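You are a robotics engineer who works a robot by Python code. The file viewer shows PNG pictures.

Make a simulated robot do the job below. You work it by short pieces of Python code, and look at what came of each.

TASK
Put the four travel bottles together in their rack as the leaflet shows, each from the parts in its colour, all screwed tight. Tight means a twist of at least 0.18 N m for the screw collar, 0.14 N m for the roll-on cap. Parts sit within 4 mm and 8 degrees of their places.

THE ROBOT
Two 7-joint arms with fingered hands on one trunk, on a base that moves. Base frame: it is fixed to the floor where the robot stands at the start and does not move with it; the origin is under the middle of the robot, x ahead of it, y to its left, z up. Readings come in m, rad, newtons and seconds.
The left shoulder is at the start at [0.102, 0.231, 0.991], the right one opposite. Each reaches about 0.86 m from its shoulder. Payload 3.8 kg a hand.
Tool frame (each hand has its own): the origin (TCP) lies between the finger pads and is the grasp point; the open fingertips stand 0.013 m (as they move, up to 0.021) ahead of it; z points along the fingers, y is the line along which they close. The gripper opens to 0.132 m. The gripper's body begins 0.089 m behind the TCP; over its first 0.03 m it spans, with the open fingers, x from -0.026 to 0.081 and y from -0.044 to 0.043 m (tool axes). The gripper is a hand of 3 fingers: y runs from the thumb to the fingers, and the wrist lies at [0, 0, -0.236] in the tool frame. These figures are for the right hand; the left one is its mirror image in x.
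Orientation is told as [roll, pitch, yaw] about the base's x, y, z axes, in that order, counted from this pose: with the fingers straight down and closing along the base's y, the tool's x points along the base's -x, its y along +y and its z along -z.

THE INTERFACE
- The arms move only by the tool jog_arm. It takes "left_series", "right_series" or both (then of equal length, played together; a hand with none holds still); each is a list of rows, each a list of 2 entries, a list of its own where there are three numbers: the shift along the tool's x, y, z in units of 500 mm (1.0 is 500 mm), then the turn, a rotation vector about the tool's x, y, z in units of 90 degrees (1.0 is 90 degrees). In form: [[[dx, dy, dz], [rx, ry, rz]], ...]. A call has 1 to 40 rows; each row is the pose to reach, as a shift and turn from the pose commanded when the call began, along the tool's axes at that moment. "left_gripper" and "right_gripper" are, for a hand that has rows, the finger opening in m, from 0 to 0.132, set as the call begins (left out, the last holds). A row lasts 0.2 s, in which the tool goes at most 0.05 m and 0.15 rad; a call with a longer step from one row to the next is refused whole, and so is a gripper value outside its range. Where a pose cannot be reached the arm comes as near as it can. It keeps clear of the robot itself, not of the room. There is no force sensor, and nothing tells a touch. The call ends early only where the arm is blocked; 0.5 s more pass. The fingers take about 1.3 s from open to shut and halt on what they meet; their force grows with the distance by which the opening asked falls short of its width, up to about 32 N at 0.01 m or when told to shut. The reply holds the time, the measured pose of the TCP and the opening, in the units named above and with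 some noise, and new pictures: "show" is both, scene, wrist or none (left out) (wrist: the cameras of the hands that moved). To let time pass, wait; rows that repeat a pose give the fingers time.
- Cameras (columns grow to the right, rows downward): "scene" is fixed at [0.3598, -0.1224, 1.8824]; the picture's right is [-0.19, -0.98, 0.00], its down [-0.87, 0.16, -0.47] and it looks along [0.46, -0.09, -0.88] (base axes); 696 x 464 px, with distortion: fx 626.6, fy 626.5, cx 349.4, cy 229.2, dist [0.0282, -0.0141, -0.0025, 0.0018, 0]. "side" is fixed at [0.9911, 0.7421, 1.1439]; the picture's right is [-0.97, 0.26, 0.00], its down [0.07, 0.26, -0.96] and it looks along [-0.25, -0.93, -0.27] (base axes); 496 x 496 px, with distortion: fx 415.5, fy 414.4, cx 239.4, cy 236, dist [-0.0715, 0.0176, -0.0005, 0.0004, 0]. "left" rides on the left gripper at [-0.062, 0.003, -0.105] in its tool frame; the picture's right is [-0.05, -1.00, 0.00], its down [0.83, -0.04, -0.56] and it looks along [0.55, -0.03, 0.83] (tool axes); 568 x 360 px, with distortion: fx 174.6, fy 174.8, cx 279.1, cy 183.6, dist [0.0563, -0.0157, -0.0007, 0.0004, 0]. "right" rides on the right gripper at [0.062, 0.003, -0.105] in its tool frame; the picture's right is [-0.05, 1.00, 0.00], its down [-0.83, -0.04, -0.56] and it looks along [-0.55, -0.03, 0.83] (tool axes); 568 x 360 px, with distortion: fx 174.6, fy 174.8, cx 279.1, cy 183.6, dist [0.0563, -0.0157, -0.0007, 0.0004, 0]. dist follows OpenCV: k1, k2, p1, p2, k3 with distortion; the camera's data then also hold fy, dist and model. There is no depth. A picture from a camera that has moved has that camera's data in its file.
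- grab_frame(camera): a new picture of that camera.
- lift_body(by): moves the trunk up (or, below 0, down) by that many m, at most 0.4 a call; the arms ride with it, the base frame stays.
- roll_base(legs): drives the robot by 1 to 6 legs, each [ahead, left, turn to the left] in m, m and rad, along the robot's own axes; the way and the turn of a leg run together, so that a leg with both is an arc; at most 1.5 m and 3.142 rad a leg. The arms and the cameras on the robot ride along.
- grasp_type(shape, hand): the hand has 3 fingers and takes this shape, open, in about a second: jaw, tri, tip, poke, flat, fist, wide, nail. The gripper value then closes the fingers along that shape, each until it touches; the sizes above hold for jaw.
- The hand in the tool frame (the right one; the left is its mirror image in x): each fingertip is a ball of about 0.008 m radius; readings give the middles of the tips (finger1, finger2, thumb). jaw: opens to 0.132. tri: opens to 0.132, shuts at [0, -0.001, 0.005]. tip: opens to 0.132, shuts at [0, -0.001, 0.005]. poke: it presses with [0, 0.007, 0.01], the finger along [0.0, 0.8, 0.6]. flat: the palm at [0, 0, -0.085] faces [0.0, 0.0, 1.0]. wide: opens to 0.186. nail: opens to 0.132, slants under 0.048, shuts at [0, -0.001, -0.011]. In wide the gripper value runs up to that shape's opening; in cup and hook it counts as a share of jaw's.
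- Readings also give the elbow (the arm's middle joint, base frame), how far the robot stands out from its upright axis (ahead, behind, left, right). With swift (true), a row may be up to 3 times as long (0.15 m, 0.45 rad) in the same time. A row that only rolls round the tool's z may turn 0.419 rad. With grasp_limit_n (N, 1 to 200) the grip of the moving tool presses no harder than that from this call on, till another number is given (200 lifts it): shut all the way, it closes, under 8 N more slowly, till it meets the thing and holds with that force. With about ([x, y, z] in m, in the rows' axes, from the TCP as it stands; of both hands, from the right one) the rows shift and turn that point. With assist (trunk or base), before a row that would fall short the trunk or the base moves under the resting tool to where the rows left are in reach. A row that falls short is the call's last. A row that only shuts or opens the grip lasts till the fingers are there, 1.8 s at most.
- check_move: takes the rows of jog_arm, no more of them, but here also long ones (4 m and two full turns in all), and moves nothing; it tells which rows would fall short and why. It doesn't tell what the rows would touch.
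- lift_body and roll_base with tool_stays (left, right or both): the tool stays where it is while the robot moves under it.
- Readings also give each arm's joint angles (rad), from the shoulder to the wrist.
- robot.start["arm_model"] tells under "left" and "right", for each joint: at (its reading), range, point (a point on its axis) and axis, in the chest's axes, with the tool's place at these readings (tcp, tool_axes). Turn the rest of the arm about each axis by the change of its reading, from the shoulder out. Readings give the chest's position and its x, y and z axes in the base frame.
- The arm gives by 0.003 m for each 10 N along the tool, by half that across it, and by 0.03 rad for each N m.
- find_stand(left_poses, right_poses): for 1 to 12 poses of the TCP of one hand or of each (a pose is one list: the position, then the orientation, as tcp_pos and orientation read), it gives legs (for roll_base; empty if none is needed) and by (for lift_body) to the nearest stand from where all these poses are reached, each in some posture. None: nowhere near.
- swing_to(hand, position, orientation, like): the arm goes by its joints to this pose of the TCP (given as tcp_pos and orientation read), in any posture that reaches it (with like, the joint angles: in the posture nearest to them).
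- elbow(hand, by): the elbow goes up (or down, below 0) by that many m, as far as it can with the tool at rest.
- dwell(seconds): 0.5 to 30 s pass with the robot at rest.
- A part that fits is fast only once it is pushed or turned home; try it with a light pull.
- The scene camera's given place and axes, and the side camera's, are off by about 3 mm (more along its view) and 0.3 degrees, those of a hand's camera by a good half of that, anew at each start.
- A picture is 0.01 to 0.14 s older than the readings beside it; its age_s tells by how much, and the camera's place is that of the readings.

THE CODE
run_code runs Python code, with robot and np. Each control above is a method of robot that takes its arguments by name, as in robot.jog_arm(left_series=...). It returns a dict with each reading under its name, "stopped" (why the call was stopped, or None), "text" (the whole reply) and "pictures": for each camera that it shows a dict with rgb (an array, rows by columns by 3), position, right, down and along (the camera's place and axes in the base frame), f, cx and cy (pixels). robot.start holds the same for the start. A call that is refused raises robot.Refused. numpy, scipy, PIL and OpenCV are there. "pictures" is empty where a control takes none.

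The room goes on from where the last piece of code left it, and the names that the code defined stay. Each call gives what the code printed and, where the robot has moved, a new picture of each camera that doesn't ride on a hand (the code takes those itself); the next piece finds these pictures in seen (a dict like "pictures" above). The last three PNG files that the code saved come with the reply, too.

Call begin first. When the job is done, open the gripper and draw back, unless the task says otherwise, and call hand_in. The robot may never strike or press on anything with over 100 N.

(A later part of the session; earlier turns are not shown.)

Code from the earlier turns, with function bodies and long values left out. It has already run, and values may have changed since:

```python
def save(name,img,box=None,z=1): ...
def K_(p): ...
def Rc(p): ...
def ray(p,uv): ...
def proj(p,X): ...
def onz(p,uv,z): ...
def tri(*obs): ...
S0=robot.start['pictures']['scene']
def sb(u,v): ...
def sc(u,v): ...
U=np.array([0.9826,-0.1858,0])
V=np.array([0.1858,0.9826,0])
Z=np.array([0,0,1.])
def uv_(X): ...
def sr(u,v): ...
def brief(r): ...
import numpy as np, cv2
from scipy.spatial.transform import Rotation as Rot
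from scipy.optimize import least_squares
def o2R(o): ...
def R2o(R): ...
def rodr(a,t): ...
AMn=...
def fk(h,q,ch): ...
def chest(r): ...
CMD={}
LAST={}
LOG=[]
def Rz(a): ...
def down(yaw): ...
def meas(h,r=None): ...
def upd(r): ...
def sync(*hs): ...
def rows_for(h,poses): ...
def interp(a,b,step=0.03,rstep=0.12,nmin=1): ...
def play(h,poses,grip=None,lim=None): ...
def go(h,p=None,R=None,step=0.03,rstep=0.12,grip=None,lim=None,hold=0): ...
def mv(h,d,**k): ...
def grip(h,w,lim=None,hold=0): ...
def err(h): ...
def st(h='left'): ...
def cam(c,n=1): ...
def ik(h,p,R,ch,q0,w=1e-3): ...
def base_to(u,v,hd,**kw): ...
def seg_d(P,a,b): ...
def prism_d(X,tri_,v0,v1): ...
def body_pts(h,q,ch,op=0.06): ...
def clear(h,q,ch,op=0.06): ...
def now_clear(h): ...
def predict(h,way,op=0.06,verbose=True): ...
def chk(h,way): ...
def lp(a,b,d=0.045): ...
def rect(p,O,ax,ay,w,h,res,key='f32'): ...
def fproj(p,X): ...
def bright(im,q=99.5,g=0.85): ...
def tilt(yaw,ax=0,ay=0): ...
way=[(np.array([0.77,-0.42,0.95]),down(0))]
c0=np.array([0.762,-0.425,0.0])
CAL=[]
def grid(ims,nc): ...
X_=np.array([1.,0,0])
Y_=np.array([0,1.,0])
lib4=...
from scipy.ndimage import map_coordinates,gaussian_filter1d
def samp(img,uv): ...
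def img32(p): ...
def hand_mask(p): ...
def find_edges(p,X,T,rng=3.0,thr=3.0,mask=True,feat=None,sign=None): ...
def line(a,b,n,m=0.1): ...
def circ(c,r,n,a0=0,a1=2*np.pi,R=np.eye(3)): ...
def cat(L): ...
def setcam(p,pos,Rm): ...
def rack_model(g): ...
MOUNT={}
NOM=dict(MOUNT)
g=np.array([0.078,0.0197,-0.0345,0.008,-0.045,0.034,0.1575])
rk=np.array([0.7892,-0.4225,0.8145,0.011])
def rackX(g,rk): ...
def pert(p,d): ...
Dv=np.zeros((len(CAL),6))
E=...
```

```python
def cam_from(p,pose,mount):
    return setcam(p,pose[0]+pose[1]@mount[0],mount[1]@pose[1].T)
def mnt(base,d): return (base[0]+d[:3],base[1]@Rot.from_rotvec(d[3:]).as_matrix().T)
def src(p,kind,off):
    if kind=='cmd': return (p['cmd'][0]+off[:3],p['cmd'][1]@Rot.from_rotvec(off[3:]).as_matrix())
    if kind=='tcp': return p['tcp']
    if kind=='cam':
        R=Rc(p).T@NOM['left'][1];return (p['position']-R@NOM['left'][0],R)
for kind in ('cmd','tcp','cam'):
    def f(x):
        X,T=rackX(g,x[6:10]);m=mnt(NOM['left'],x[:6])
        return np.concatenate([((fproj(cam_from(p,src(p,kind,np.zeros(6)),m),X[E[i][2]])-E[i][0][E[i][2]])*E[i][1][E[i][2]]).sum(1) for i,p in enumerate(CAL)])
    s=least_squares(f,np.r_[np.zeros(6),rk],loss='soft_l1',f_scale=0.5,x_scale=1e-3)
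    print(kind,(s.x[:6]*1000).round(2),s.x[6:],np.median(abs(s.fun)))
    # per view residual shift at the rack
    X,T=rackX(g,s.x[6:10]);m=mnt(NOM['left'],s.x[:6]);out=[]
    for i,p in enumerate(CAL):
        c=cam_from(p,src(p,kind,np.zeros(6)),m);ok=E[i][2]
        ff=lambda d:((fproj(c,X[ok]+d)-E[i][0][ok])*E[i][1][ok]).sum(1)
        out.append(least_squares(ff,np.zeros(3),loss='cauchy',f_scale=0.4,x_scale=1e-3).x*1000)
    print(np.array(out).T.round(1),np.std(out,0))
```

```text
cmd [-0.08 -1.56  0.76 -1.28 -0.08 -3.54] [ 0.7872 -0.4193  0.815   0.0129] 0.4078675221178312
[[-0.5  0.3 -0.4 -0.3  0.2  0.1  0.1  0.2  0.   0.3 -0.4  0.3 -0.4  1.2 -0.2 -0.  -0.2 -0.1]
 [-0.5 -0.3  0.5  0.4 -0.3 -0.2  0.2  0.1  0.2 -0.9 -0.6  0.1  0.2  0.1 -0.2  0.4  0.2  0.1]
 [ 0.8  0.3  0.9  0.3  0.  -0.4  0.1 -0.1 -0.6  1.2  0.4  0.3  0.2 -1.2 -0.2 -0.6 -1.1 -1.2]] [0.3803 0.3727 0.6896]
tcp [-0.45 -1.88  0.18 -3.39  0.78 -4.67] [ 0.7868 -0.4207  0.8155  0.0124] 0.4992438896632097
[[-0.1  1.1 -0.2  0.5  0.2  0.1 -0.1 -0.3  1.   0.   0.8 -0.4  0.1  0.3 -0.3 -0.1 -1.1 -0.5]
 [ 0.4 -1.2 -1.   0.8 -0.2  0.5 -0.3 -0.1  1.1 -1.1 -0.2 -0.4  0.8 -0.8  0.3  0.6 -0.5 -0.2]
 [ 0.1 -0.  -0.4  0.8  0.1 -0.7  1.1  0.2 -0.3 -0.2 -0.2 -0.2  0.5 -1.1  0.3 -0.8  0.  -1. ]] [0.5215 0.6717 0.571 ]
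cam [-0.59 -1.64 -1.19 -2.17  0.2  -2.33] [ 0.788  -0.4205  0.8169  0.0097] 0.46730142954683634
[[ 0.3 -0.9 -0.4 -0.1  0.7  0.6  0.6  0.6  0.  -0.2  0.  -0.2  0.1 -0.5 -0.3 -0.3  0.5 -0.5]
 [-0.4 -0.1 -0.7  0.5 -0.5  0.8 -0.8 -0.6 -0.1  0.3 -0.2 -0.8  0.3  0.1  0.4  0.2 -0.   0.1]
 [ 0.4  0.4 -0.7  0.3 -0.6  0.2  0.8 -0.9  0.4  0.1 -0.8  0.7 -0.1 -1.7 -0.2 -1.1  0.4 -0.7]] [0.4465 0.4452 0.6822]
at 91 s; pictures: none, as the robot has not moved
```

```python
lib5=r'''
SY={'left':0,'right':0}
def sync(*hs):
    for h in hs or ('left','right'): CMD[h]=meas(h);SY[h]=len(LOG)
def retune(h,last=40,since=None,verbose=True):
    idx=[i for i in range(SY[h] if since is None else since,len(LOG)) if LOG[i][0]==h]
    use=[];prev=None
    for i in idx:
        if prev is None or LOG[i][3]!=prev: use.append(i)
        prev=LOG[i][3]
    use=use[-last:]
    if not use: return
    rv=np.array([Rot.from_matrix(LOG[i][2][1]@LOG[i][1][1].T).as_rotvec() for i in use])
    dR=Rot.from_rotvec((np.mean(rv,0)+np.median(rv,0))/2).as_matrix()
    dt=np.array([LOG[i][2][0]-dR@LOG[i][1][0] for i in use]);dt=(dt.mean(0)+np.median(dt,0))/2
    old=CMD[h];CMD[h]=(dR@old[0]+dt,dR@old[1])
    for i in idx: LOG[i]=(h,(dR@LOG[i][1][0]+dt,dR@LOG[i][1][1]))+LOG[i][2:]
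    if verbose: print('retune',h,len(use),((CMD[h][0]-old[0])*1000).round(2),(Rot.from_matrix(dR).as_rotvec()*1000).round(1))
    return dR,dt
def blend(p,w=(0.5,0.25,0.25)):
    h=p['name'];R=Rc(p['raw']).T@NOM[h][1];c=(p['raw']['position']-R@NOM[h][0],R)
    L=[p['cmd'],p['tcp'],c];w=np.array(w,float)
    Rm=Rot.from_matrix([l[1] for l in L]).mean(weights=w).as_matrix()
    return sum(wi*l[0] for wi,l in zip(w,L))/w.sum(),Rm
def fix(p,w=(0.5,0.25,0.25)):
    if 'raw' not in p: p['raw']={k:p[k] for k in('position','right','down','along')}
    p['pose']=blend(p,w);p.update(cam_from(p,p['pose'],MOUNT[p['name']]));return p
def shot(h='left',n=2,w=(0.5,0.25,0.25)): return fix(cam(h,n),w)
'''
exec(lib5)
dR,dt=retune('left')
for p in CAL:
    p['cmd']=(dR@p['cmd'][0]+dt,dR@p['cmd'][1]);fix(p)
def f(x):
    X,T=rackX(g,x[6:10]);m=mnt(NOM['left'],x[:6])
    return np.concatenate([((fproj(cam_from(p,p['pose'],m),X[E[i][2]])-E[i][0][E[i][2]])*E[i][1][E[i][2]]).sum(1) for i,p in enumerate(CAL)])
s=least_squares(f,np.r_[np.zeros(6),rk],loss='soft_l1',f_scale=0.5,x_scale=1e-3)
print((s.x[:6]*1000).round(2),s.x[6:],np.median(abs(s.fun)))
MOUNT['left']=mnt(NOM['left'],s.x[:6]);RK=s.x[6:].copy();RG=g.copy()
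for p in CAL: fix(p)
def W(u,v,z): return u*U+v*V+z*Z
YT=-0.187
way=[(W(0.9,-0.15,0.97),down(YT)),(W(0.97,0.0,0.94),down(YT)),(W(1.0,0.1,0.94),down(YT)),(W(0.99,0.2,0.94),down(YT)),(W(0.95,0.28,0.95),down(YT)),(W(0.95,0.26,0.95),down(YT+1.57)),(W(0.97,0.12,0.94),down(YT+1.57)),(W(0.98,0.0,0.94),down(YT+1.57)),(W(0.97,0.02,0.94),down(YT+3.0)),(W(0.99,0.14,0.94),down(YT+3.0)),(W(0.97,0.27,0.94),down(YT+3.0)),
(W(0.97,0.25,0.96),down(YT+1.5)),(W(0.97,0.25,0.96),down(YT)),(W(0.97,0.25,0.95),down(YT-1.4)),(W(0.98,0.1,0.94),down(YT-1.4))]
o=predict('left',way,op=0.132)
```

```text
retune left 28 [-0.27 -1.06 -0.06] [-2.   0.7 -0.9]
[-0.34 -1.64  0.07 -2.28  0.45 -4.32] [ 0.7871 -0.4207  0.8156  0.0121] 0.32035091520437714
[ 0.8565 -0.3146  0.97  ] (0.085, 'chart', 'fing') ikerr 0.0000 [ 2.11  1.61 -1.74  1.8  -1.28  1.43 -0.21] [ 0.823 -0.019  1.24 ]
[ 0.9531 -0.1802  0.94  ] (0.034, 'leaf', 'tip') ikerr 0.0000 [ 2.02  1.9  -1.82  1.7  -1.31  1.39 -0.63] [0.801 0.073 1.224]
[ 1.0012 -0.0875  0.94  ] (0.05, 'leaf', 'tip') ikerr 0.0000 [ 1.99  2.03 -1.85  1.54 -1.29  1.4  -0.93] [0.782 0.111 1.22 ]
[1.0099 0.0126 0.94  ] (0.085, 'wall', 'cam') ikerr 0.0000 [ 1.97  2.2  -1.88  1.48 -1.29  1.41 -1.16] [0.75  0.155 1.215]
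[0.9855 0.0986 0.95  ] (0.105, 'wall', 'cam') ikerr 0.0000 [ 1.94  2.39 -1.85  1.49 -1.32  1.46 -1.32] [0.704 0.197 1.211]
[0.9818 0.079  0.95  ] (0.085, 'chart', 'fing') ikerr 0.0000 [ 1.82  2.37 -1.79  1.54 -1.26  1.4   0.29] [0.707 0.19  1.227]
[ 0.9754 -0.0623  0.94  ] (0.076, 'sill', 'tip') ikerr 0.0000 [ 1.83  2.14 -1.72  1.68 -1.29  1.38  0.66] [0.76  0.139 1.226]
[ 0.9629 -0.1821  0.94  ] (0.069, 'sill', 'tip') ikerr 0.0000 [ 1.87  1.88 -1.67  1.65 -1.3   1.39  0.91] [0.804 0.067 1.222]
[ 0.9568 -0.1606  0.94  ] (0.053, 'leaf', 'tip') ikerr 0.0000 [ 1.87  1.95 -1.68  1.71 -1.3   1.39  2.33] [0.795 0.087 1.223]
[ 0.9988 -0.0464  0.94  ] (0.072, 'leaf', 'tip') ikerr 0.0000 [ 1.83  2.12 -1.74  1.56 -1.26  1.38  1.99] [0.765 0.133 1.225]
[1.0033 0.0851 0.94  ] (0.113, 'chart', 'fore') ikerr 0.0000 [ 1.82  2.3  -1.84  1.43 -1.23  1.37  1.66] [0.723 0.177 1.225]
[0.9996 0.0654 0.96  ] (0.08, 'sill', 'tip') ikerr 0.0000 [ 1.93  2.31 -1.81  1.47 -1.3   1.48  0.23] [0.724 0.18  1.217]
[0.9996 0.0654 0.96  ] (0.083, 'sill', 'tip') ikerr 0.0000 [ 2.02  2.32 -1.85  1.46 -1.34  1.51 -1.26] [0.724 0.182 1.207]
[0.9996 0.0654 0.95  ] (0.079, 'sill', 'tip') ikerr 0.0000 [ 2.09  2.33 -1.91  1.47 -1.38  1.51 -2.65] [0.725 0.184 1.198]
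[ 0.9815 -0.0838  0.94  ] (0.067, 'sill', 'tip') ikerr 0.0000 [ 2.11  2.09 -1.94  1.64 -1.34  1.42 -2.27] [0.773 0.127 1.213]
at 91 s; pictures: none, as the robot has not moved
```

```python
SV=[]
go('left',*way[0])
for i,w in enumerate(way[1:]):
    go('left',*w,step=0.025,rstep=0.14)
    if i not in(10,): SV.append(shot())
    e=err('left');c=now_clear('left');print(e[0].round(1),e[1].round(0),c,LAST['r']['chest position'])
    assert c[0]>0.02
retune('left')
save('a.png',grid([bright(SV[i]['rgb']) for i in (0,1,2,3,4,5)],2))
save('b.png',bright(SV[8]['rgb']),None,2.4)
save('c.png',bright(SV[9]['rgb']),None,2.4)
```

```text
[-0.6  0.1 -0.9] [-6.  2.  4.] (0.034, 'leaf', 'tip') [0.2979, -0.1517, 1.1285]
[-0.5  1.7  0.6] [-6.  2.  6.] (0.082, 'wall', 'cam') [0.2985, -0.1527, 1.1262]
[ 0.4  0.6 -0.5] [-6.  0.  4.] (0.092, 'wall', 'cam') [0.2984, -0.1529, 1.126]
[1.2 1.6 0.8] [-6.  0.  4.] (0.104, 'chart', 'fore') [0.2979, -0.1526, 1.128]
[ 1.2  0.2 -0.3] [-1.  1.  1.] (0.085, 'chart', 'fing') [0.2977, -0.1524, 1.1285]
[1.4 0.  0.7] [1. 1. 1.] (0.076, 'sill', 'tip') [0.2978, -0.1527, 1.1279]
[-0.8 -0.2 -0.3] [ 5. -1.  1.] (0.069, 'leaf', 'fing') [0.2979, -0.1529, 1.1279]
[0.2 0.2 0.7] [ 3. -3.  2.] (0.053, 'leaf', 'tip') [0.2978, -0.1526, 1.1279]
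[-0.5  0.3  0.1] [ 1.  1. -2.] (0.12, 'sill', 'tip') [0.2979, -0.1525, 1.1279]
[ 1.5 -1.2  0.5] [-2. -3. -2.] (0.125, 'chart', 'fore') [0.2979, -0.1529, 1.1277]
[ 0.4 -0.4  0.4] [-2. -3. -1.] (0.079, 'sill', 'tip') [0.299, -0.1526, 1.1256]
[ 0.9 -0.4  0.4] [-2.  2.  1.] (0.11, 'wall', 'cam') [0.2991, -0.1527, 1.1254]
[0.4 0.1 0.4] [ 2. -1. -1.] (0.079, 'sill', 'tip') [0.2973, -0.1518, 1.1278]
[0.8 0.1 0.9] [ 4. -1.  3.] (0.068, 'sill', 'tip') [0.2974, -0.1522, 1.1276]
retune left 40 [-0.02  0.17 -0.07] [-0.6  0.1  0.7]
at 120 s; pictures: scene, side, a.png, b.png, c.png
```

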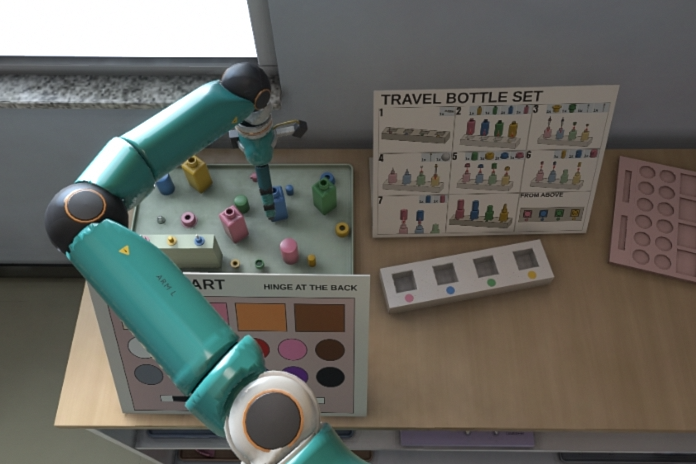

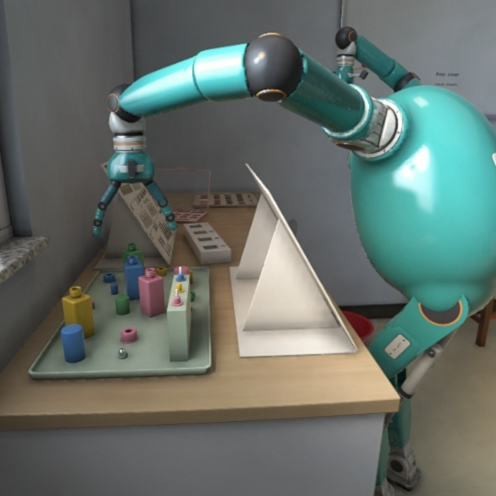

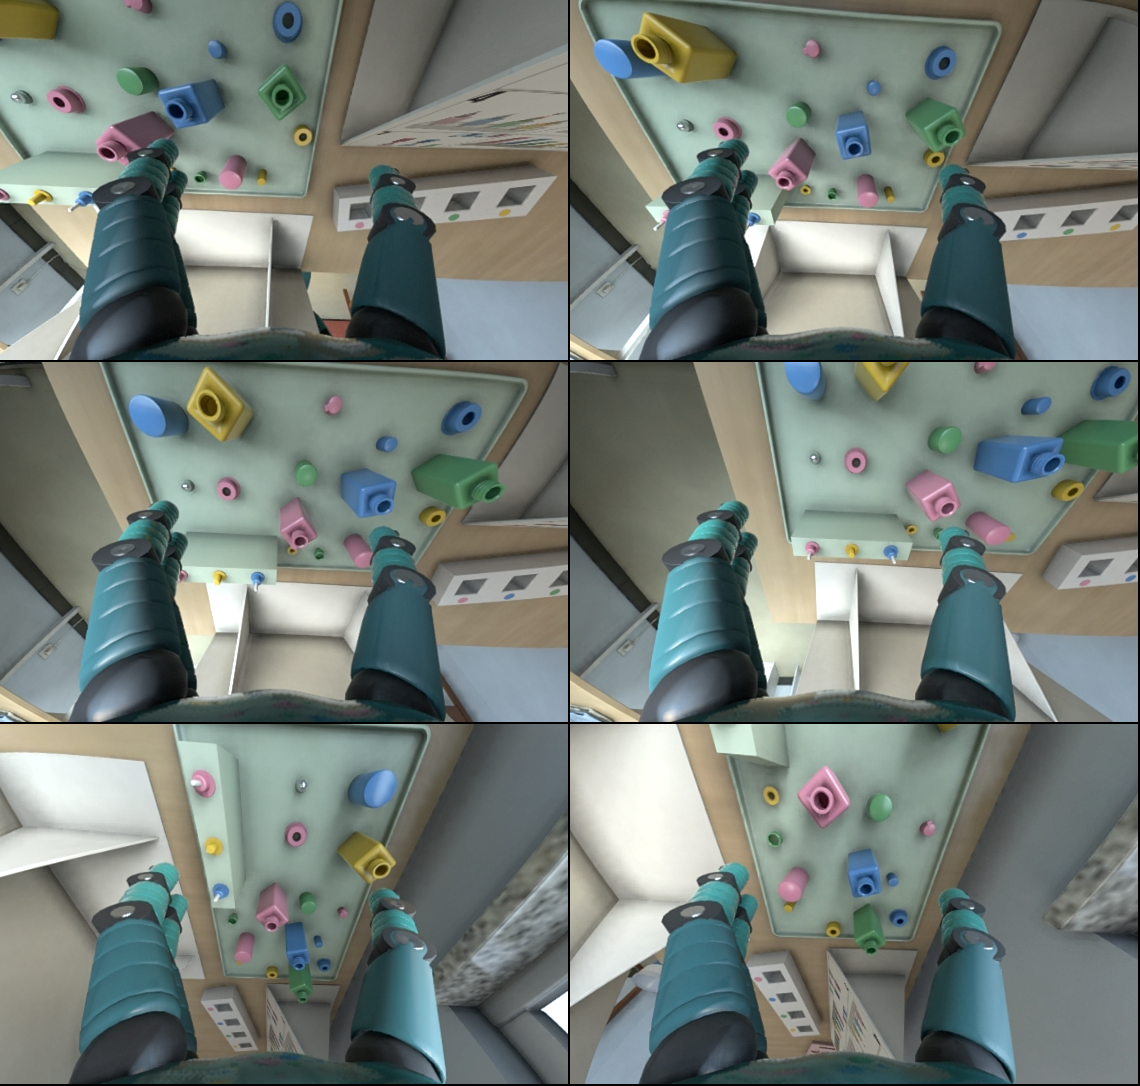

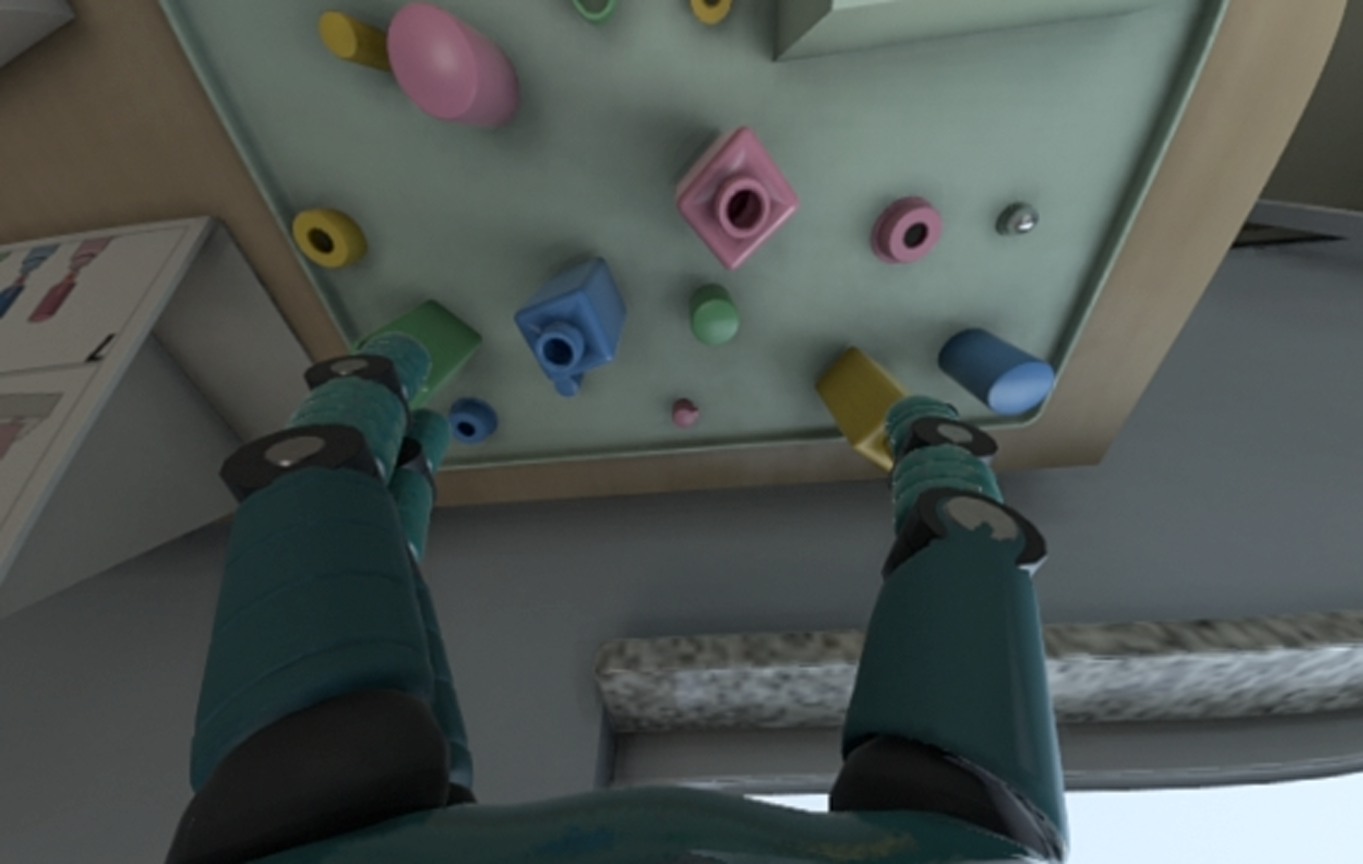

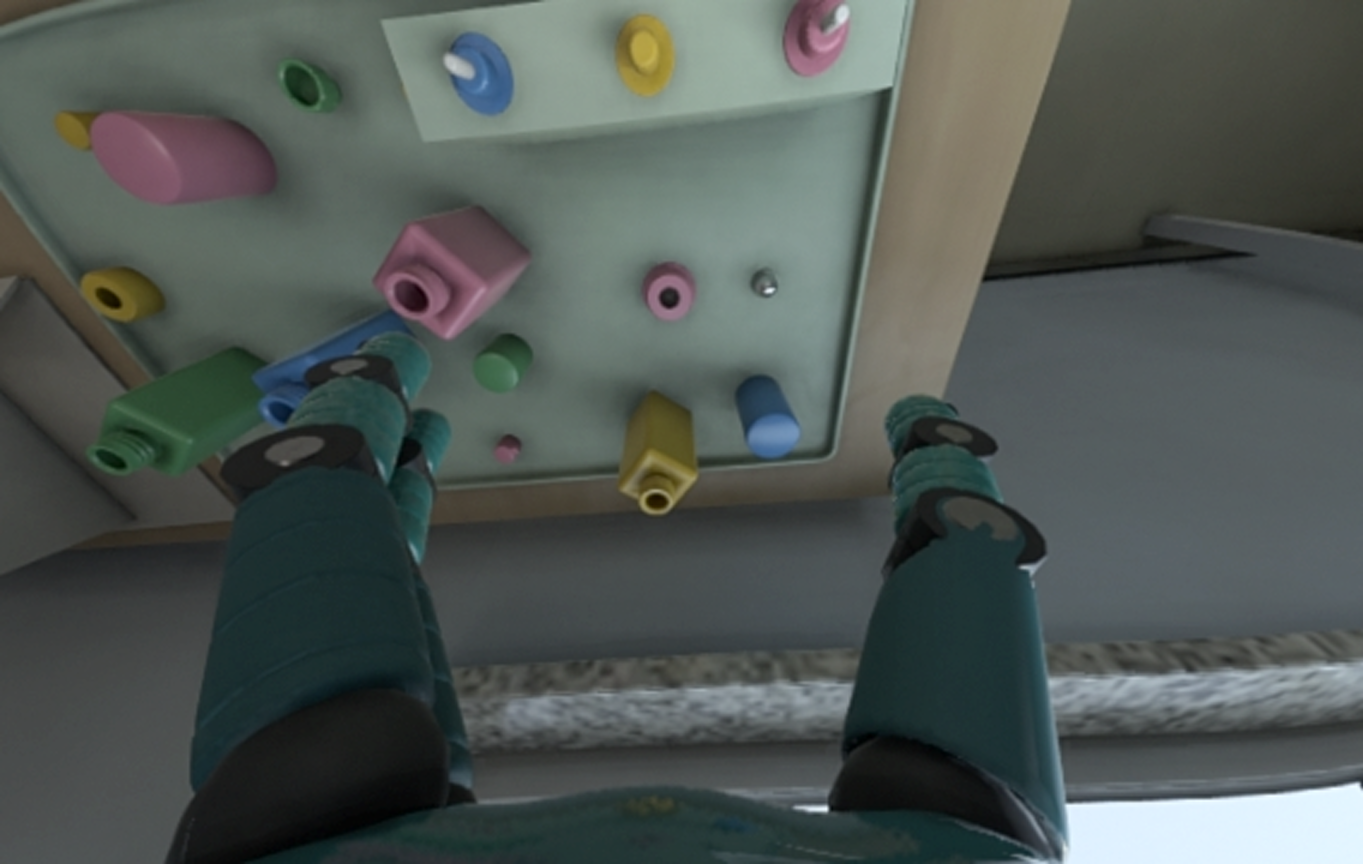

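```python
lib6=r'''
# part: dict(pos,R,prims=[(kind,r,z0,z1)],rings=[(r,z)]) ; z along the part's own axis
def hits(part,X,c,shrink=0.0003):
    o=(X-part['pos'])@part['R'];d=(c-X)@part['R'];out=np.zeros(len(X),bool);d=np.where(abs(d)<1e-9,1e-9,d)
    for k,r,z0,z1 in part['prims']:
        r=r-shrink
        if k=='sph':
            oo=o-[0,0,z0];a=(d*d).sum(1);b=(oo*d).sum(1);D=b*b-a*((oo*oo).sum(1)-r*r);out|=(D>0)&((-b+np.sqrt(abs(D)))/a>0);continue
        e=min(abs(shrink),(z1-z0)/3)*np.sign(shrink);ta,tb=(z0+e-o[:,2])/d[:,2],(z1-e-o[:,2])/d[:,2];lo=np.maximum(np.minimum(ta,tb),0);hi=np.minimum(np.maximum(ta,tb),1)
        if k=='cyl':
            a=(d[:,:2]**2).sum(1);b=(o[:,:2]*d[:,:2]).sum(1);D=b*b-a*((o[:,:2]**2).sum(1)-r*r);s=np.sqrt(abs(D))
            lo=np.maximum(lo,(-b-s)/a);hi=np.where(D>0,np.minimum(hi,(-b+s)/a),-1)
        else:
            rr=(r,r) if k=='box' else (r,part['ry']-shrink)
            for j in(0,1):
                ta,tb=(-rr[j]-o[:,j])/d[:,j],(rr[j]-o[:,j])/d[:,j];lo=np.maximum(lo,np.minimum(ta,tb));hi=np.minimum(hi,np.maximum(ta,tb))
        out|=hi>lo
    return out
def curves(part,c,N=36):
    cl=(c-part['pos'])@part['R'];L=[];ring=[]
    for k,r,z0,z1 in part['prims']:
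        if k=='cyl':
            L+=[circ((0,0,z0),r,N),circ((0,0,z1),r,N)];dd=np.hypot(*cl[:2]);a=np.arctan2(cl[1],cl[0]);b=np.arccos(min(0.999,r/dd))
            for s in(1,-1):
                e=r*np.array([np.cos(a+s*b),np.sin(a+s*b)]);L.append(line((*e,z0),(*e,z1),part.get('nl',8)))
        elif k=='sph':
            v=cl-[0,0,z0];D=np.linalg.norm(v);v/=D;e1=np.cross(v,[0.3,0.5,0.81]);e1/=np.linalg.norm(e1)
            L.append(circ(np.array([0,0,z0])+v*r*r/D,r*np.sqrt(1-r*r/D/D),N,R=np.c_[e1,np.cross(v,e1),v]))
        else:
            ry=r if k=='box' else part['ry'];C=[(r,ry),(r,-ry),(-r,-ry),(-r,ry)]
            for i in range(4):
                a,b=C[i],C[(i+1)%4];L+=[line((*a,z0),(*b,z0),8,0.2),line((*a,z1),(*b,z1),8,0.2),line((*a,z0),(*a,z1),10)]
    n0=sum(len(l[0]) for l in L)
    for r,z in part.get('rings',[]): L.append(circ((0,0,z),r,N))
    X,T=cat(L);isr=np.arange(len(X))>=n0
    return X@part['R'].T+part['pos'],T@part['R'].T,isr
def visible(part,p,others=(),inner=False):
    c=np.array(p['position']);X,T,isr=curves(part,c);v=~hits(part,X,c)
    d=c-X;n=np.cross(d,T);n/=np.linalg.norm(n,axis=1)[:,None]+1e-12
    far=X-d*1.0
    a=hits(part,c+(X+n*0.0007-c)*2,c,0);b=hits(part,c+(X-n*0.0007-c)*2,c,0)
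    if not inner: v&=(a!=b)|isr
    for o in others: v&=~hits(o,X,c,-0.0012)
    return X,T,v
def fit(build,x0,views,others=(),rngs=(4,2.5,1.5,1.5),prior=None,inner=False,thr=3,keep=None,verbose=False,mask=True):
    x=np.array(x0,float);x0=x.copy()
    for rng in rngs:
        part=build(x);E=[]
        for p in views:
            X,T,v=visible(part,p,others,inner);o,n,ok=find_edges(p,X,T,rng,thr,mask=mask);ok&=v
            if keep is not None: ok&=keep(X,part,p)
            E.append((o[ok],n[ok],ok))
        def f(x):
            part=build(x);R=[((fproj(p,curves(part,np.array(p['position']))[0][ok])-o)*n).sum(1) for p,(o,n,ok) in zip(views,E) if ok.any()]
            return np.concatenate(R+[(x-x0)/(np.array(prior) if prior is not None else 0.02)*0.3])
        s=least_squares(f,x,loss='cauchy',f_scale=0.35 if rng<3 else 1.0,x_scale=1e-3,max_nfev=15);x=s.x
    n=len(s.fun)-len(x);fit.info=(n,round(float(np.median(abs(s.fun[:n]))),2) if n else None);fit.E=E
    return x
def overlay(p,parts,half=0.03,size=300,ctr=None,inner=True,E=None,draw=True):
    ctr=parts[0]['pos'] if ctr is None else np.array(ctr);c=np.array(p['position']);d=ctr-c;D=np.linalg.norm(d);d/=D
    rt=np.cross(d,Z) if abs(d[2])<0.97 else np.array(p['right'])-d*(d@p['right']);rt/=np.linalg.norm(rt);dn=np.cross(d,rt)
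    res=2*half/size;im=rect(p,ctr-half*rt-half*dn,rt,dn,2*half-1e-9,2*half-1e-9,res);im=bright(im,99.7).copy()
    if draw:
      for i,pt in enumerate(parts):
        X,T,v=visible(pt,p,(),inner);X=X[v];Q=c+(X-c)*(D/((X-c)@d))[:,None]-ctr
        for a,b in zip((Q@rt+half)/res,(Q@dn+half)/res): cv2.circle(im,(int(round(a*4)),int(round(b*4))),4,[(255,0,0),(255,255,255),(255,255,0)][i%3],-1,cv2.LINE_AA,2)
    return im
def mk(pos,prims,rings=(),yaw=0,R=None,**k): return dict(pos=np.array(pos,float),R=Rz(yaw) if R is None else R,prims=list(prims),rings=list(rings),**k)
def inview(p,X):
    uv=fproj(p,X)[0];return 10<uv[0]<558 and 10<uv[1]<320 and (np.array(X)-p['position'])@p['along']>0.02 and not hand_mask(p)[int(uv[1]),int(uv[0])]
'''
exec(lib6)
ZT=0.783
off=np.array([-0.002,0.002,0])
def s_(u,v,z): return onz(S0,sb(u,v),z)+off
def bottle(x,y,yaw,z=ZT,h=0.0168,H=0.077,rn=0.009,Hn=0.091,rb=0.006): return mk((x,y,z),[('box',h,0,H),('cyl',rn,H,Hn)],[(rb,Hn)],yaw)
def cyl1(P,r,H,rings=()): return mk((P[0],P[1],ZT),[('cyl',r,0,H)],rings)
PT={}
for k,(u,v),cs in [('ybot',(383,74),((333,100),(386,147))),('pbot',(571,332),((521,350),(575,398))),('bbot',(791,227),((760,280),(846,268))),('gbot',(1043,187),((985,208),(1041,258)))]:
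    P=s_(u,v,0.873);d=s_(*cs[1],0.86)-s_(*cs[0],0.86);PT[k]=bottle(P[0],P[1],(np.arctan2(d[1],d[0])+np.pi/4)%(np.pi/2)-np.pi/4)
for k,(u,v),z,r in [('bcap',(228,152),0.835,0.015),('pcap',(866,500),0.835,0.016),('gcap',(629,277),0.814,0.0125),('bhead',(873,212),0.805,0.007),('phead',(701,150),0.80,0.0075),('ybulb',(982,560),0.812,0.006),('ycol',(1136,414),0.80,0.013),('bcol',(1062,160),0.80,0.0125),('pcol',(364,361),0.80,0.0125),('yins',(600,591),0.793,0.008),('gins',(721,591),0.80,0.008)]:
    PT[k]=cyl1(s_(u,v,z),r,z-ZT)
PT['ball']=mk((1.0187-0.002,0.1351+0.002,ZT),[('sph',0.0065,0.0065,0)])
PT['blk']=mk(W(0.884,0.268,ZT),[('rbox',0.0145,0,0.087)],yaw=YT,ry=0.075)
for k in ('ybot','pbot','bbot','gbot'):
    oth=[v for n,v in PT.items() if n!=k];P=PT[k]['pos'];y0=np.arctan2(PT[k]['R'][1,0],PT[k]['R'][0,0])
    vs=[p for p in SV if inview(p,P+[0,0,0.08])]
    x=fit(lambda x:bottle(*x),[P[0],P[1],y0,ZT,0.0168,0.077,0.009,0.091,0.006],vs,oth,prior=[.01,.01,.3,.003,.003,.003,.002,.003,.002])
    PT[k]=bottle(*x);print(k,x,fit.info,len(vs))
save('a.png',grid([overlay(p,[PT[k]],0.045,280,PT[k]['pos']+[0,0,0.06]) for k in ('ybot','pbot','bbot','gbot') for p in [p for p in SV if inview(p,PT[k]['pos']+[0,0,0.08])][:10:2]],5))
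```

```text
ybot [1.0899 0.0545 0.698  0.785  0.0168 0.0739 0.006  0.0889 0.0061] (811, 0.42) 8
pbot [ 0.9615 -0.0063  0.4975  0.7852  0.0168  0.0734  0.0061  0.0885  0.0061] (1082, 0.38) 12
bbot [ 0.992  -0.0922  0.1035  0.7838  0.0169  0.075   0.0059  0.0898  0.0061] (1060, 0.38) 12
gbot [ 0.9916 -0.1889  0.5557  0.7846  0.0167  0.0738  0.0059  0.089   0.006 ] (874, 0.32) 9
at 120 s; pictures: a.png
```

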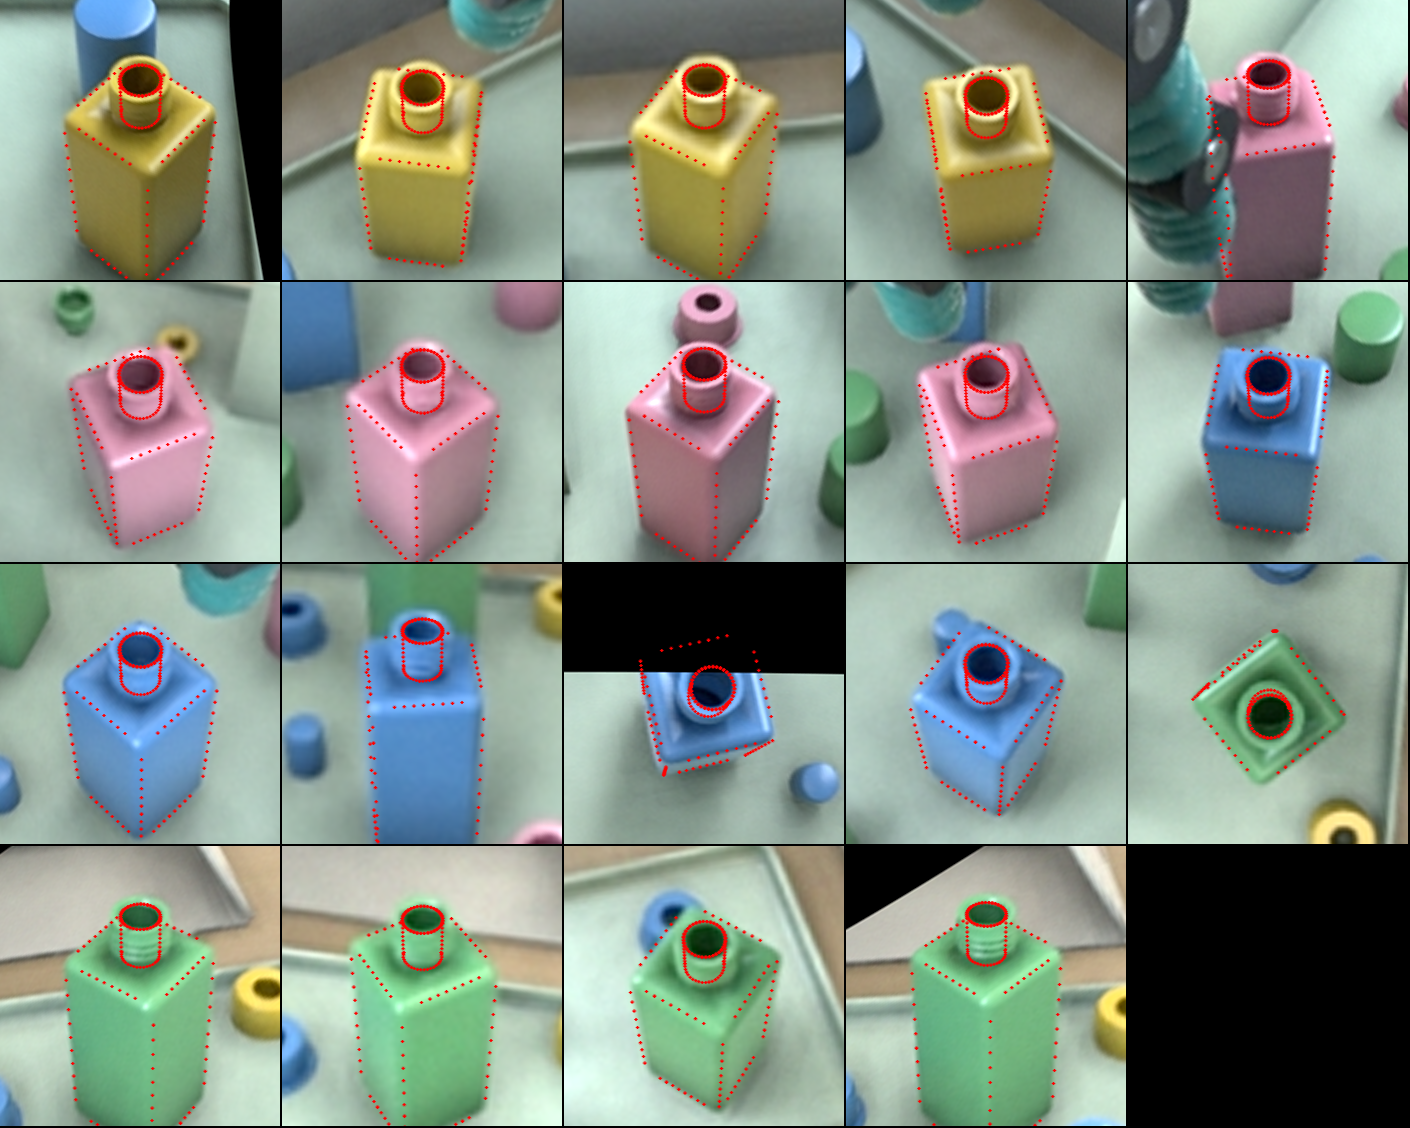

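```python
ZT=0.784
BY={}
for k in ('ybot','pbot','bbot','gbot'):
    P=PT[k]['pos'];BY[k]=np.arctan2(PT[k]['R'][1,0],PT[k]['R'][0,0]);PT[k]=bottle(P[0],P[1],BY[k],ZT,0.0169,0.0755,0.0087,0.0898,0.0061)
def oth(k): return [v for n,v in PT.items() if n!=k]
x=fit(lambda x:mk((x[0],x[1],ZT),[('rbox',x[2],0,x[3])],yaw=x[4],ry=x[5]),[*PT['blk']['pos'][:2],0.0145,0.087,YT,0.075],SV,oth('blk'),rngs=(6,4,2,1.5),prior=[.01,.01,.01,.01,.1,.01]);print('blk',x,uv_(np.r_[x[:2],0]),fit.info)
PT['blk']=mk((x[0],x[1],ZT),[('rbox',x[2],0,x[3])],yaw=x[4],ry=x[5]);ZB=ZT+x[3]
B={}
B['cyl']=lambda x:mk((x[0],x[1],ZT),[('cyl',x[2],0,x[3])])
B['ycol']=lambda x:mk((x[0],x[1],ZT),[('cyl',x[2],0,x[3])],[(x[4],x[3])])
B['col']=lambda x:mk((x[0],x[1],ZT),[('cyl',x[2],0.002,x[3]),('cyl',x[5],0,0.002)],[(x[4],x[3])])
B['yins']=lambda x:mk((x[0],x[1],ZT),[('cyl',x[2],x[3]-0.0015,x[3]),('cyl',x[5],0,x[3]-0.0015)],[(x[4],x[3])])
B['gins']=lambda x:mk((x[0],x[1],ZT),[('cyl',x[2],x[6],x[3]),('cyl',x[5],0,x[6])],[(x[4],x[3])])
B['ball']=lambda x:mk((x[0],x[1],ZT),[('sph',x[2],x[3],0)])
B['pump']=lambda x:mk((x[0],x[1],ZB),[('cyl',x[2],0,0.002),('cyl',x[3],0.002,x[4]),('cyl',x[5],x[4],x[6])],nl=5)
B['pip']=lambda x:mk((x[0],x[1],ZB),[('cyl',x[2],0,0.002),('cyl',x[3],0.002,x[4])],nl=5)
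for k,P in (('ppump',(0.9288,0.1462)),('ypip',(0.9209,0.0978)),('bpump',(0.9107,0.0489))): PT[k]=mk((P[0]-0.0005,P[1]+0.003,ZB),[('cyl',0.009,0,0.002)])
spec={'bcap':('cyl',[0.015,0.05]),'pcap':('cyl',[0.016,0.051]),'gcap':('cyl',[0.0125,0.03]),'bhead':('cyl',[0.007,0.021]),'phead':('cyl',[0.0075,0.018]),'ybulb':('cyl',[0.006,0.028]),
'ycol':('ycol',[0.013,0.016,0.005]),'bcol':('col',[0.0125,0.016,0.005,0.015]),'pcol':('col',[0.0125,0.016,0.005,0.015]),'yins':('yins',[0.009,0.01,0.004,0.0055]),'gins':('gins',[0.008,0.018,0.0065,0.0055,0.008]),'ball':('ball',[0.0065,0.0065]),
'ppump':('pump',[0.009,0.005,0.011,0.002,0.021]),'bpump':('pump',[0.009,0.005,0.011,0.002,0.021]),'ypip':('pip',[0.009,0.004,0.012])}
XP={}
for k,(b,d) in spec.items():
    P=PT[k]['pos'];vs=[p for p in SV if inview(p,P+[0,0,0.01])]
    x=fit(lambda x:B[b](np.r_[x,d]),P[:2],vs,oth(k),rngs=(5,3))
    x=fit(B[b],np.r_[x,d],vs,oth(k),rngs=(2.5,1.5,1.5),prior=[.01,.01]+[.002]*len(d));XP[k]=x;PT[k]=B[b](x);print(k,(x*1000).round(1),uv_(PT[k]['pos'])[:2],fit.info,len(vs))
def bestviews(k,n=3):
    P=PT[k]['pos']+[0,0,0.01];L=[p for p in SV if inview(p,P) and not any(hits(o,P[None],p['position'])[0] for o in oth(k) if k not in('ppump','bpump','ypip'))]
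    L.sort(key=lambda p:np.linalg.norm(p['position']-P)*((P-p['position'])@p['along']/np.linalg.norm(p['position']-P))**1.5);return L[:n]
def top(k): return PT[k]['pos']+[0,0,max(max(q[2:]) for q in PT[k]['prims'])/2]
ks=list(spec)
save('a.png',grid([overlay(p,[PT[k]],0.035 if 'cap' in k else 0.022,220,top(k),draw=j>0) for k in ks[:8] for j,p in enumerate([bestviews(k)[i] for i in (0,0,1)])],6))
save('b.png',grid([overlay(p,[PT[k]],0.02,220,top(k),draw=j>0) for k in ks[8:] for j,p in enumerate([bestviews(k)[i] for i in (0,0,1)])],6))
```

```text
blk [ 0.9204  0.1024  0.0138  0.0879 -0.1888  0.0749] [0.8854 0.2716 0.    ] (413, 0.3)
bcap [1092.4  125.    15.7   50.8] [1.0502 0.3258] (430, 0.42) 9
pcap [ 891.3 -103.3   15.9   51.2] [0.895  0.0641] (599, 0.29) 11
gcap [1018.   -24.    13.2   30.5] [1.0048 0.1656] (697, 0.41) 12
bhead [1036.1 -123.     7.7   18.4] [1.0409 0.0717] (626, 0.29) 11
phead [1081.4  -57.8    7.    15.6] [1.0734 0.1441] (528, 0.42) 9
ybulb [ 869.3 -142.1    6.8   29.7] [0.8806 0.0219] (454, 0.37) 11
ycol [ 927.5 -212.    12.9   15.3    5.7] [ 0.9507 -0.036 ] (1007, 0.37) 11
bcol [1049.  -202.9   12.2   15.5    5.7   16.2] [ 1.0685 -0.0044] (1062, 0.25) 11
pcol [1008.    85.2   12.    16.     5.7   16.3] [0.9746 0.271 ] (1231, 0.37) 11
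yins [893.    3.3   8.6  10.2   3.8   3.4] [0.8768 0.1692] (722, 0.21) 9
gins [881.4 -42.4   6.7  19.9   6.4   4.5   4.8] [0.8739 0.1221] (944, 0.3) 9
ball [1018.2  138.3    6.7    3.4] [0.9748 0.3251] (388, 0.55) 11
ppump [929.9 151.2   9.3   5.1  10.5   0.5  25. ] [0.8856 0.3213] (412, 0.34) 6
bpump [911.3  53.2   9.1   5.3  10.5   1.8  21.9] [0.8856 0.2216] (609, 0.32) 9
ypip [920.3 102.1   8.5   4.1  11. ] [0.8853 0.2713] (361, 0.38) 8
at 120 s; pictures: a.png, b.png
```

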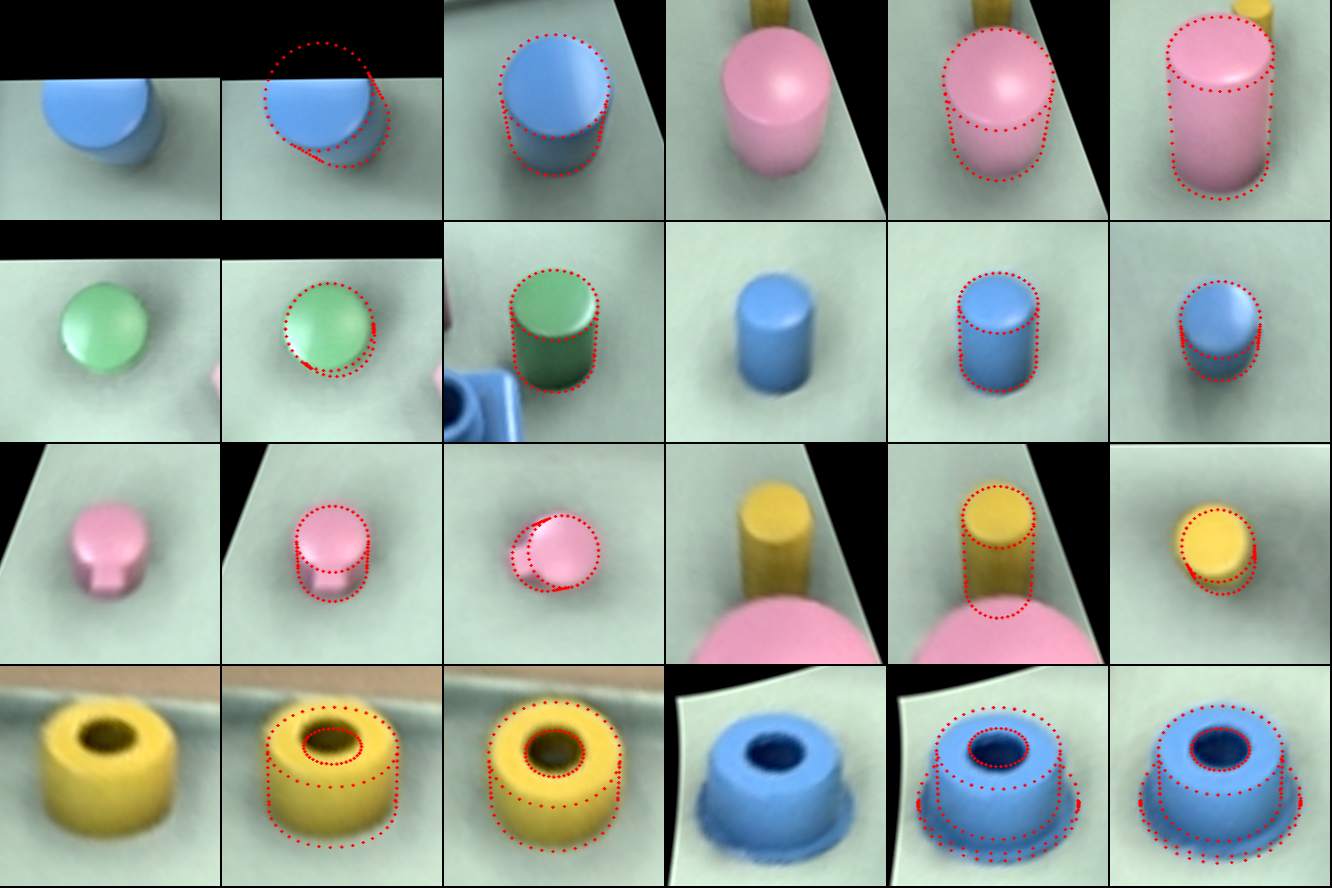

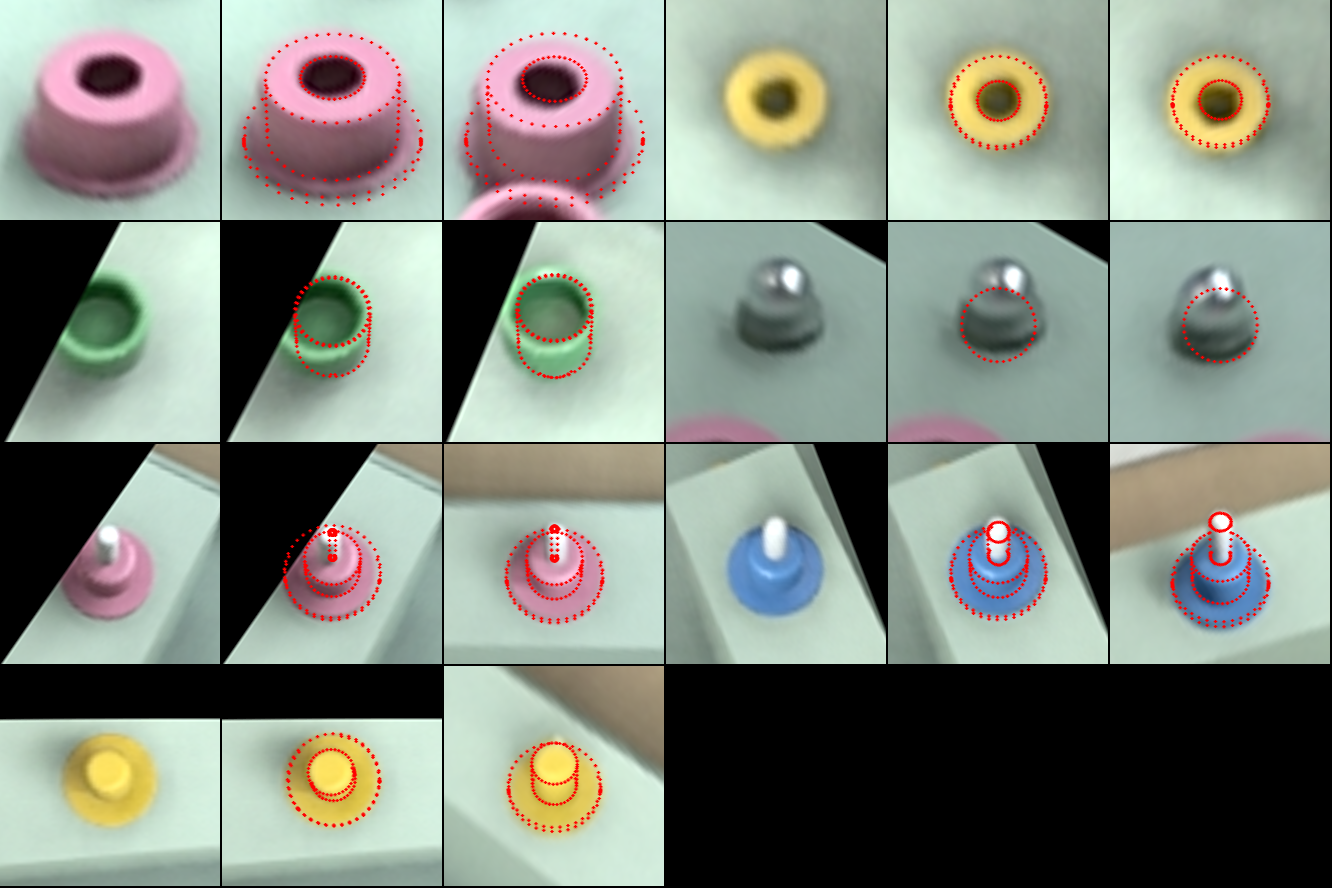

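```python
def fwd(pitch=0,yaw=0):
    z=np.array([np.cos(pitch),0,-np.sin(pitch)]);x=np.array([np.sin(pitch),0,np.cos(pitch)]);return Rz(yaw)@np.c_[x,np.cross(z,x),z]
HOLE={c:RK[:3]+Rz(RK[3])@[0,(1.5-k)*RG[0],0] for k,c in enumerate('pbgy')};print(HOLE)
ch=chest(LAST['r']);rng_=np.random.default_rng(0);m=AMn['right']
sols=[]
for t in range(40):
    q0=rng_.uniform(m['rng'][:,0],m['rng'][:,1]);q,e=ik('right',np.array([0.70,-0.42,0.87]),fwd(0.0,0.0),ch,q0,1e-4)
    if e<1e-3: sols.append(q)
for q in sorted(sols,key=lambda q:-np.min(np.minimum(q-m['rng'][:,0],m['rng'][:,1]-q)))[:14]:
    print(q.round(2),fk('right',q,ch)[2][3].round(3),clear('right',q,ch))
print(fk('right',q,ch)[2][1]);st('right')
```

```text
{'p': array([ 0.7857, -0.3037,  0.8156]), 'b': array([ 0.7866, -0.3817,  0.8156]), 'g': array([ 0.7876, -0.4597,  0.8156]), 'y': array([ 0.7885, -0.5377,  0.8156])}
[ 1.39  0.51 -1.61  1.78  2.24  0.78  0.46] [ 0.24  -0.585  0.979] (0.134, 'chart', 'fing')
[ 1.22  0.5  -1.41  1.78  2.25  0.63  0.28] [ 0.212 -0.568  0.936] (0.134, 'chart', 'fing')
[ 0.79  0.3  -0.92  1.77 -0.34 -0.28  2.41] [ 0.17  -0.468  0.84 ] (0.134, 'chart', 'fing')
[ 1.06  0.46 -1.24  1.78  2.31  0.49  0.06] [ 0.192 -0.542  0.899] (0.134, 'chart', 'fing')
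[ 1.78  0.4  -2.06  1.77  2.34  1.12  0.83] [ 0.316 -0.58   1.075] (0.134, 'chart', 'fing')
[ 1.8   0.39 -2.09  1.77  2.36  1.15  0.85] [ 0.322 -0.577  1.082] (0.134, 'chart', 'fing')
[ 1.5   0.5  -1.74  1.78 -0.89 -0.88 -2.57] [ 0.259 -0.59   1.006] (0.134, 'chart', 'fing')
[ 0.54  0.03 -0.6   1.75  0.67 -0.37  1.04] [ 0.178 -0.361  0.806] (0.134, 'chart', 'fing')
[ 0.53  0.02 -0.59  1.75  0.68 -0.37  1.02] [ 0.178 -0.358  0.805] (0.134, 'chart', 'fing')
[ 0.49 -0.06 -0.52  1.75 -2.36  0.44 -2.31] [ 0.185 -0.333  0.804] (0.134, 'chart', 'fing')
[ 0.49 -0.06 -0.52  1.75 -2.36  0.44 -2.31] [ 0.186 -0.332  0.804] (0.134, 'chart', 'fing')
[ 1.32  0.51 -1.53  1.78 -0.9  -0.72 -2.75] [ 0.227 -0.579  0.961] (0.134, 'chart', 'fing')
[ 0.38 -0.28 -0.35  1.74  0.88 -0.63  0.49] [ 0.212 -0.268  0.814] (0.134, 'chart', 'fing')
[ 0.38 -0.28 -0.35  1.74 -2.26  0.63 -2.65] [ 0.213 -0.267  0.815] (0.134, 'chart', 'fing')
[ 0.1123 -0.311   1.1194]
right cmd [ 0.2688 -0.5709  1.1725] ori [-0.005  0.    -0.971] err mm [-0.6 -0.4 -0.7] mrad [ 1. -1.  1.] open 0.1319 q [2.159, 1.525, -0.997, 1.983, 2.21, -2.002, -0.431] elb [0.0038, -0.5947, 1.268]
at 120 s; pictures: none, as the robot has not moved
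```

```python
def swing(h,p,R,like=None):
    kw=dict(hand=h,position=[float(v) for v in p],orientation=[float(v) for v in R2o(R)])
    if like is not None: kw['like']=[float(v) for v in like]
    r=upd(robot.swing_to(**kw));SY[h]=len(LOG);CMD[h]=(np.array(p,float),R);st(h);return r
swing('right',[0.58,-0.5,1.03],fwd(0.1,0.0),[1.6,0.6,-1.61,1.78,2.24,0.78,0.46])
print(LAST['r']['chest position']);st('left')
way=[(W(0.92,-0.05,1.0),down(-0.5)),(np.array([0.80,-0.42,0.97]),down(0))]
predict('left',way)
wr=[(np.array([0.66,-0.42,0.91]),fwd(0.0))];predict('right',wr,0.132)
```

```text
right cmd [ 0.58 -0.5   1.03] ori [0.    1.471 3.142] err mm [-0.8 -0.3  0.2] mrad [ 2. -1.  3.] open 0.132 q [1.81, 1.162, -1.676, 2.367, 2.644, 0.681, 0.461] elb [0.1094, -0.6454, 1.1641]
[0.2988, -0.1532, 1.1258]
left cmd [ 0.9815 -0.0837  0.9399] ori [-0.    -0.001 -1.586] err mm [0.7 0.4 1.1] mrad [ 3. -1.  2.] open 0.1319 q [2.066, 2.091, -1.892, 1.639, -1.332, 1.421, -2.271] elb [0.7725, 0.1263, 1.216]
[ 0.8947 -0.2201  1.    ] (0.098, 'leaf', 'cam') ikerr 0.0000 [ 2.18  1.88 -1.74  1.85 -1.28  1.56 -0.72] [0.802 0.064 1.232]
[ 0.8  -0.42  0.97] (0.105, 'leaf', 'cam') ikerr 0.0000 [ 2.16  1.28 -1.75  1.65 -1.23  1.39  0.15] [ 0.815 -0.124  1.249]
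[ 0.66 -0.42  0.91] (0.111, 'chart', 'fing') ikerr 0.0000 [ 1.52  0.64 -1.71  2.02  2.34  0.92  0.44] [ 0.227 -0.614  1.024]
at 124 s; pictures: scene, side
```

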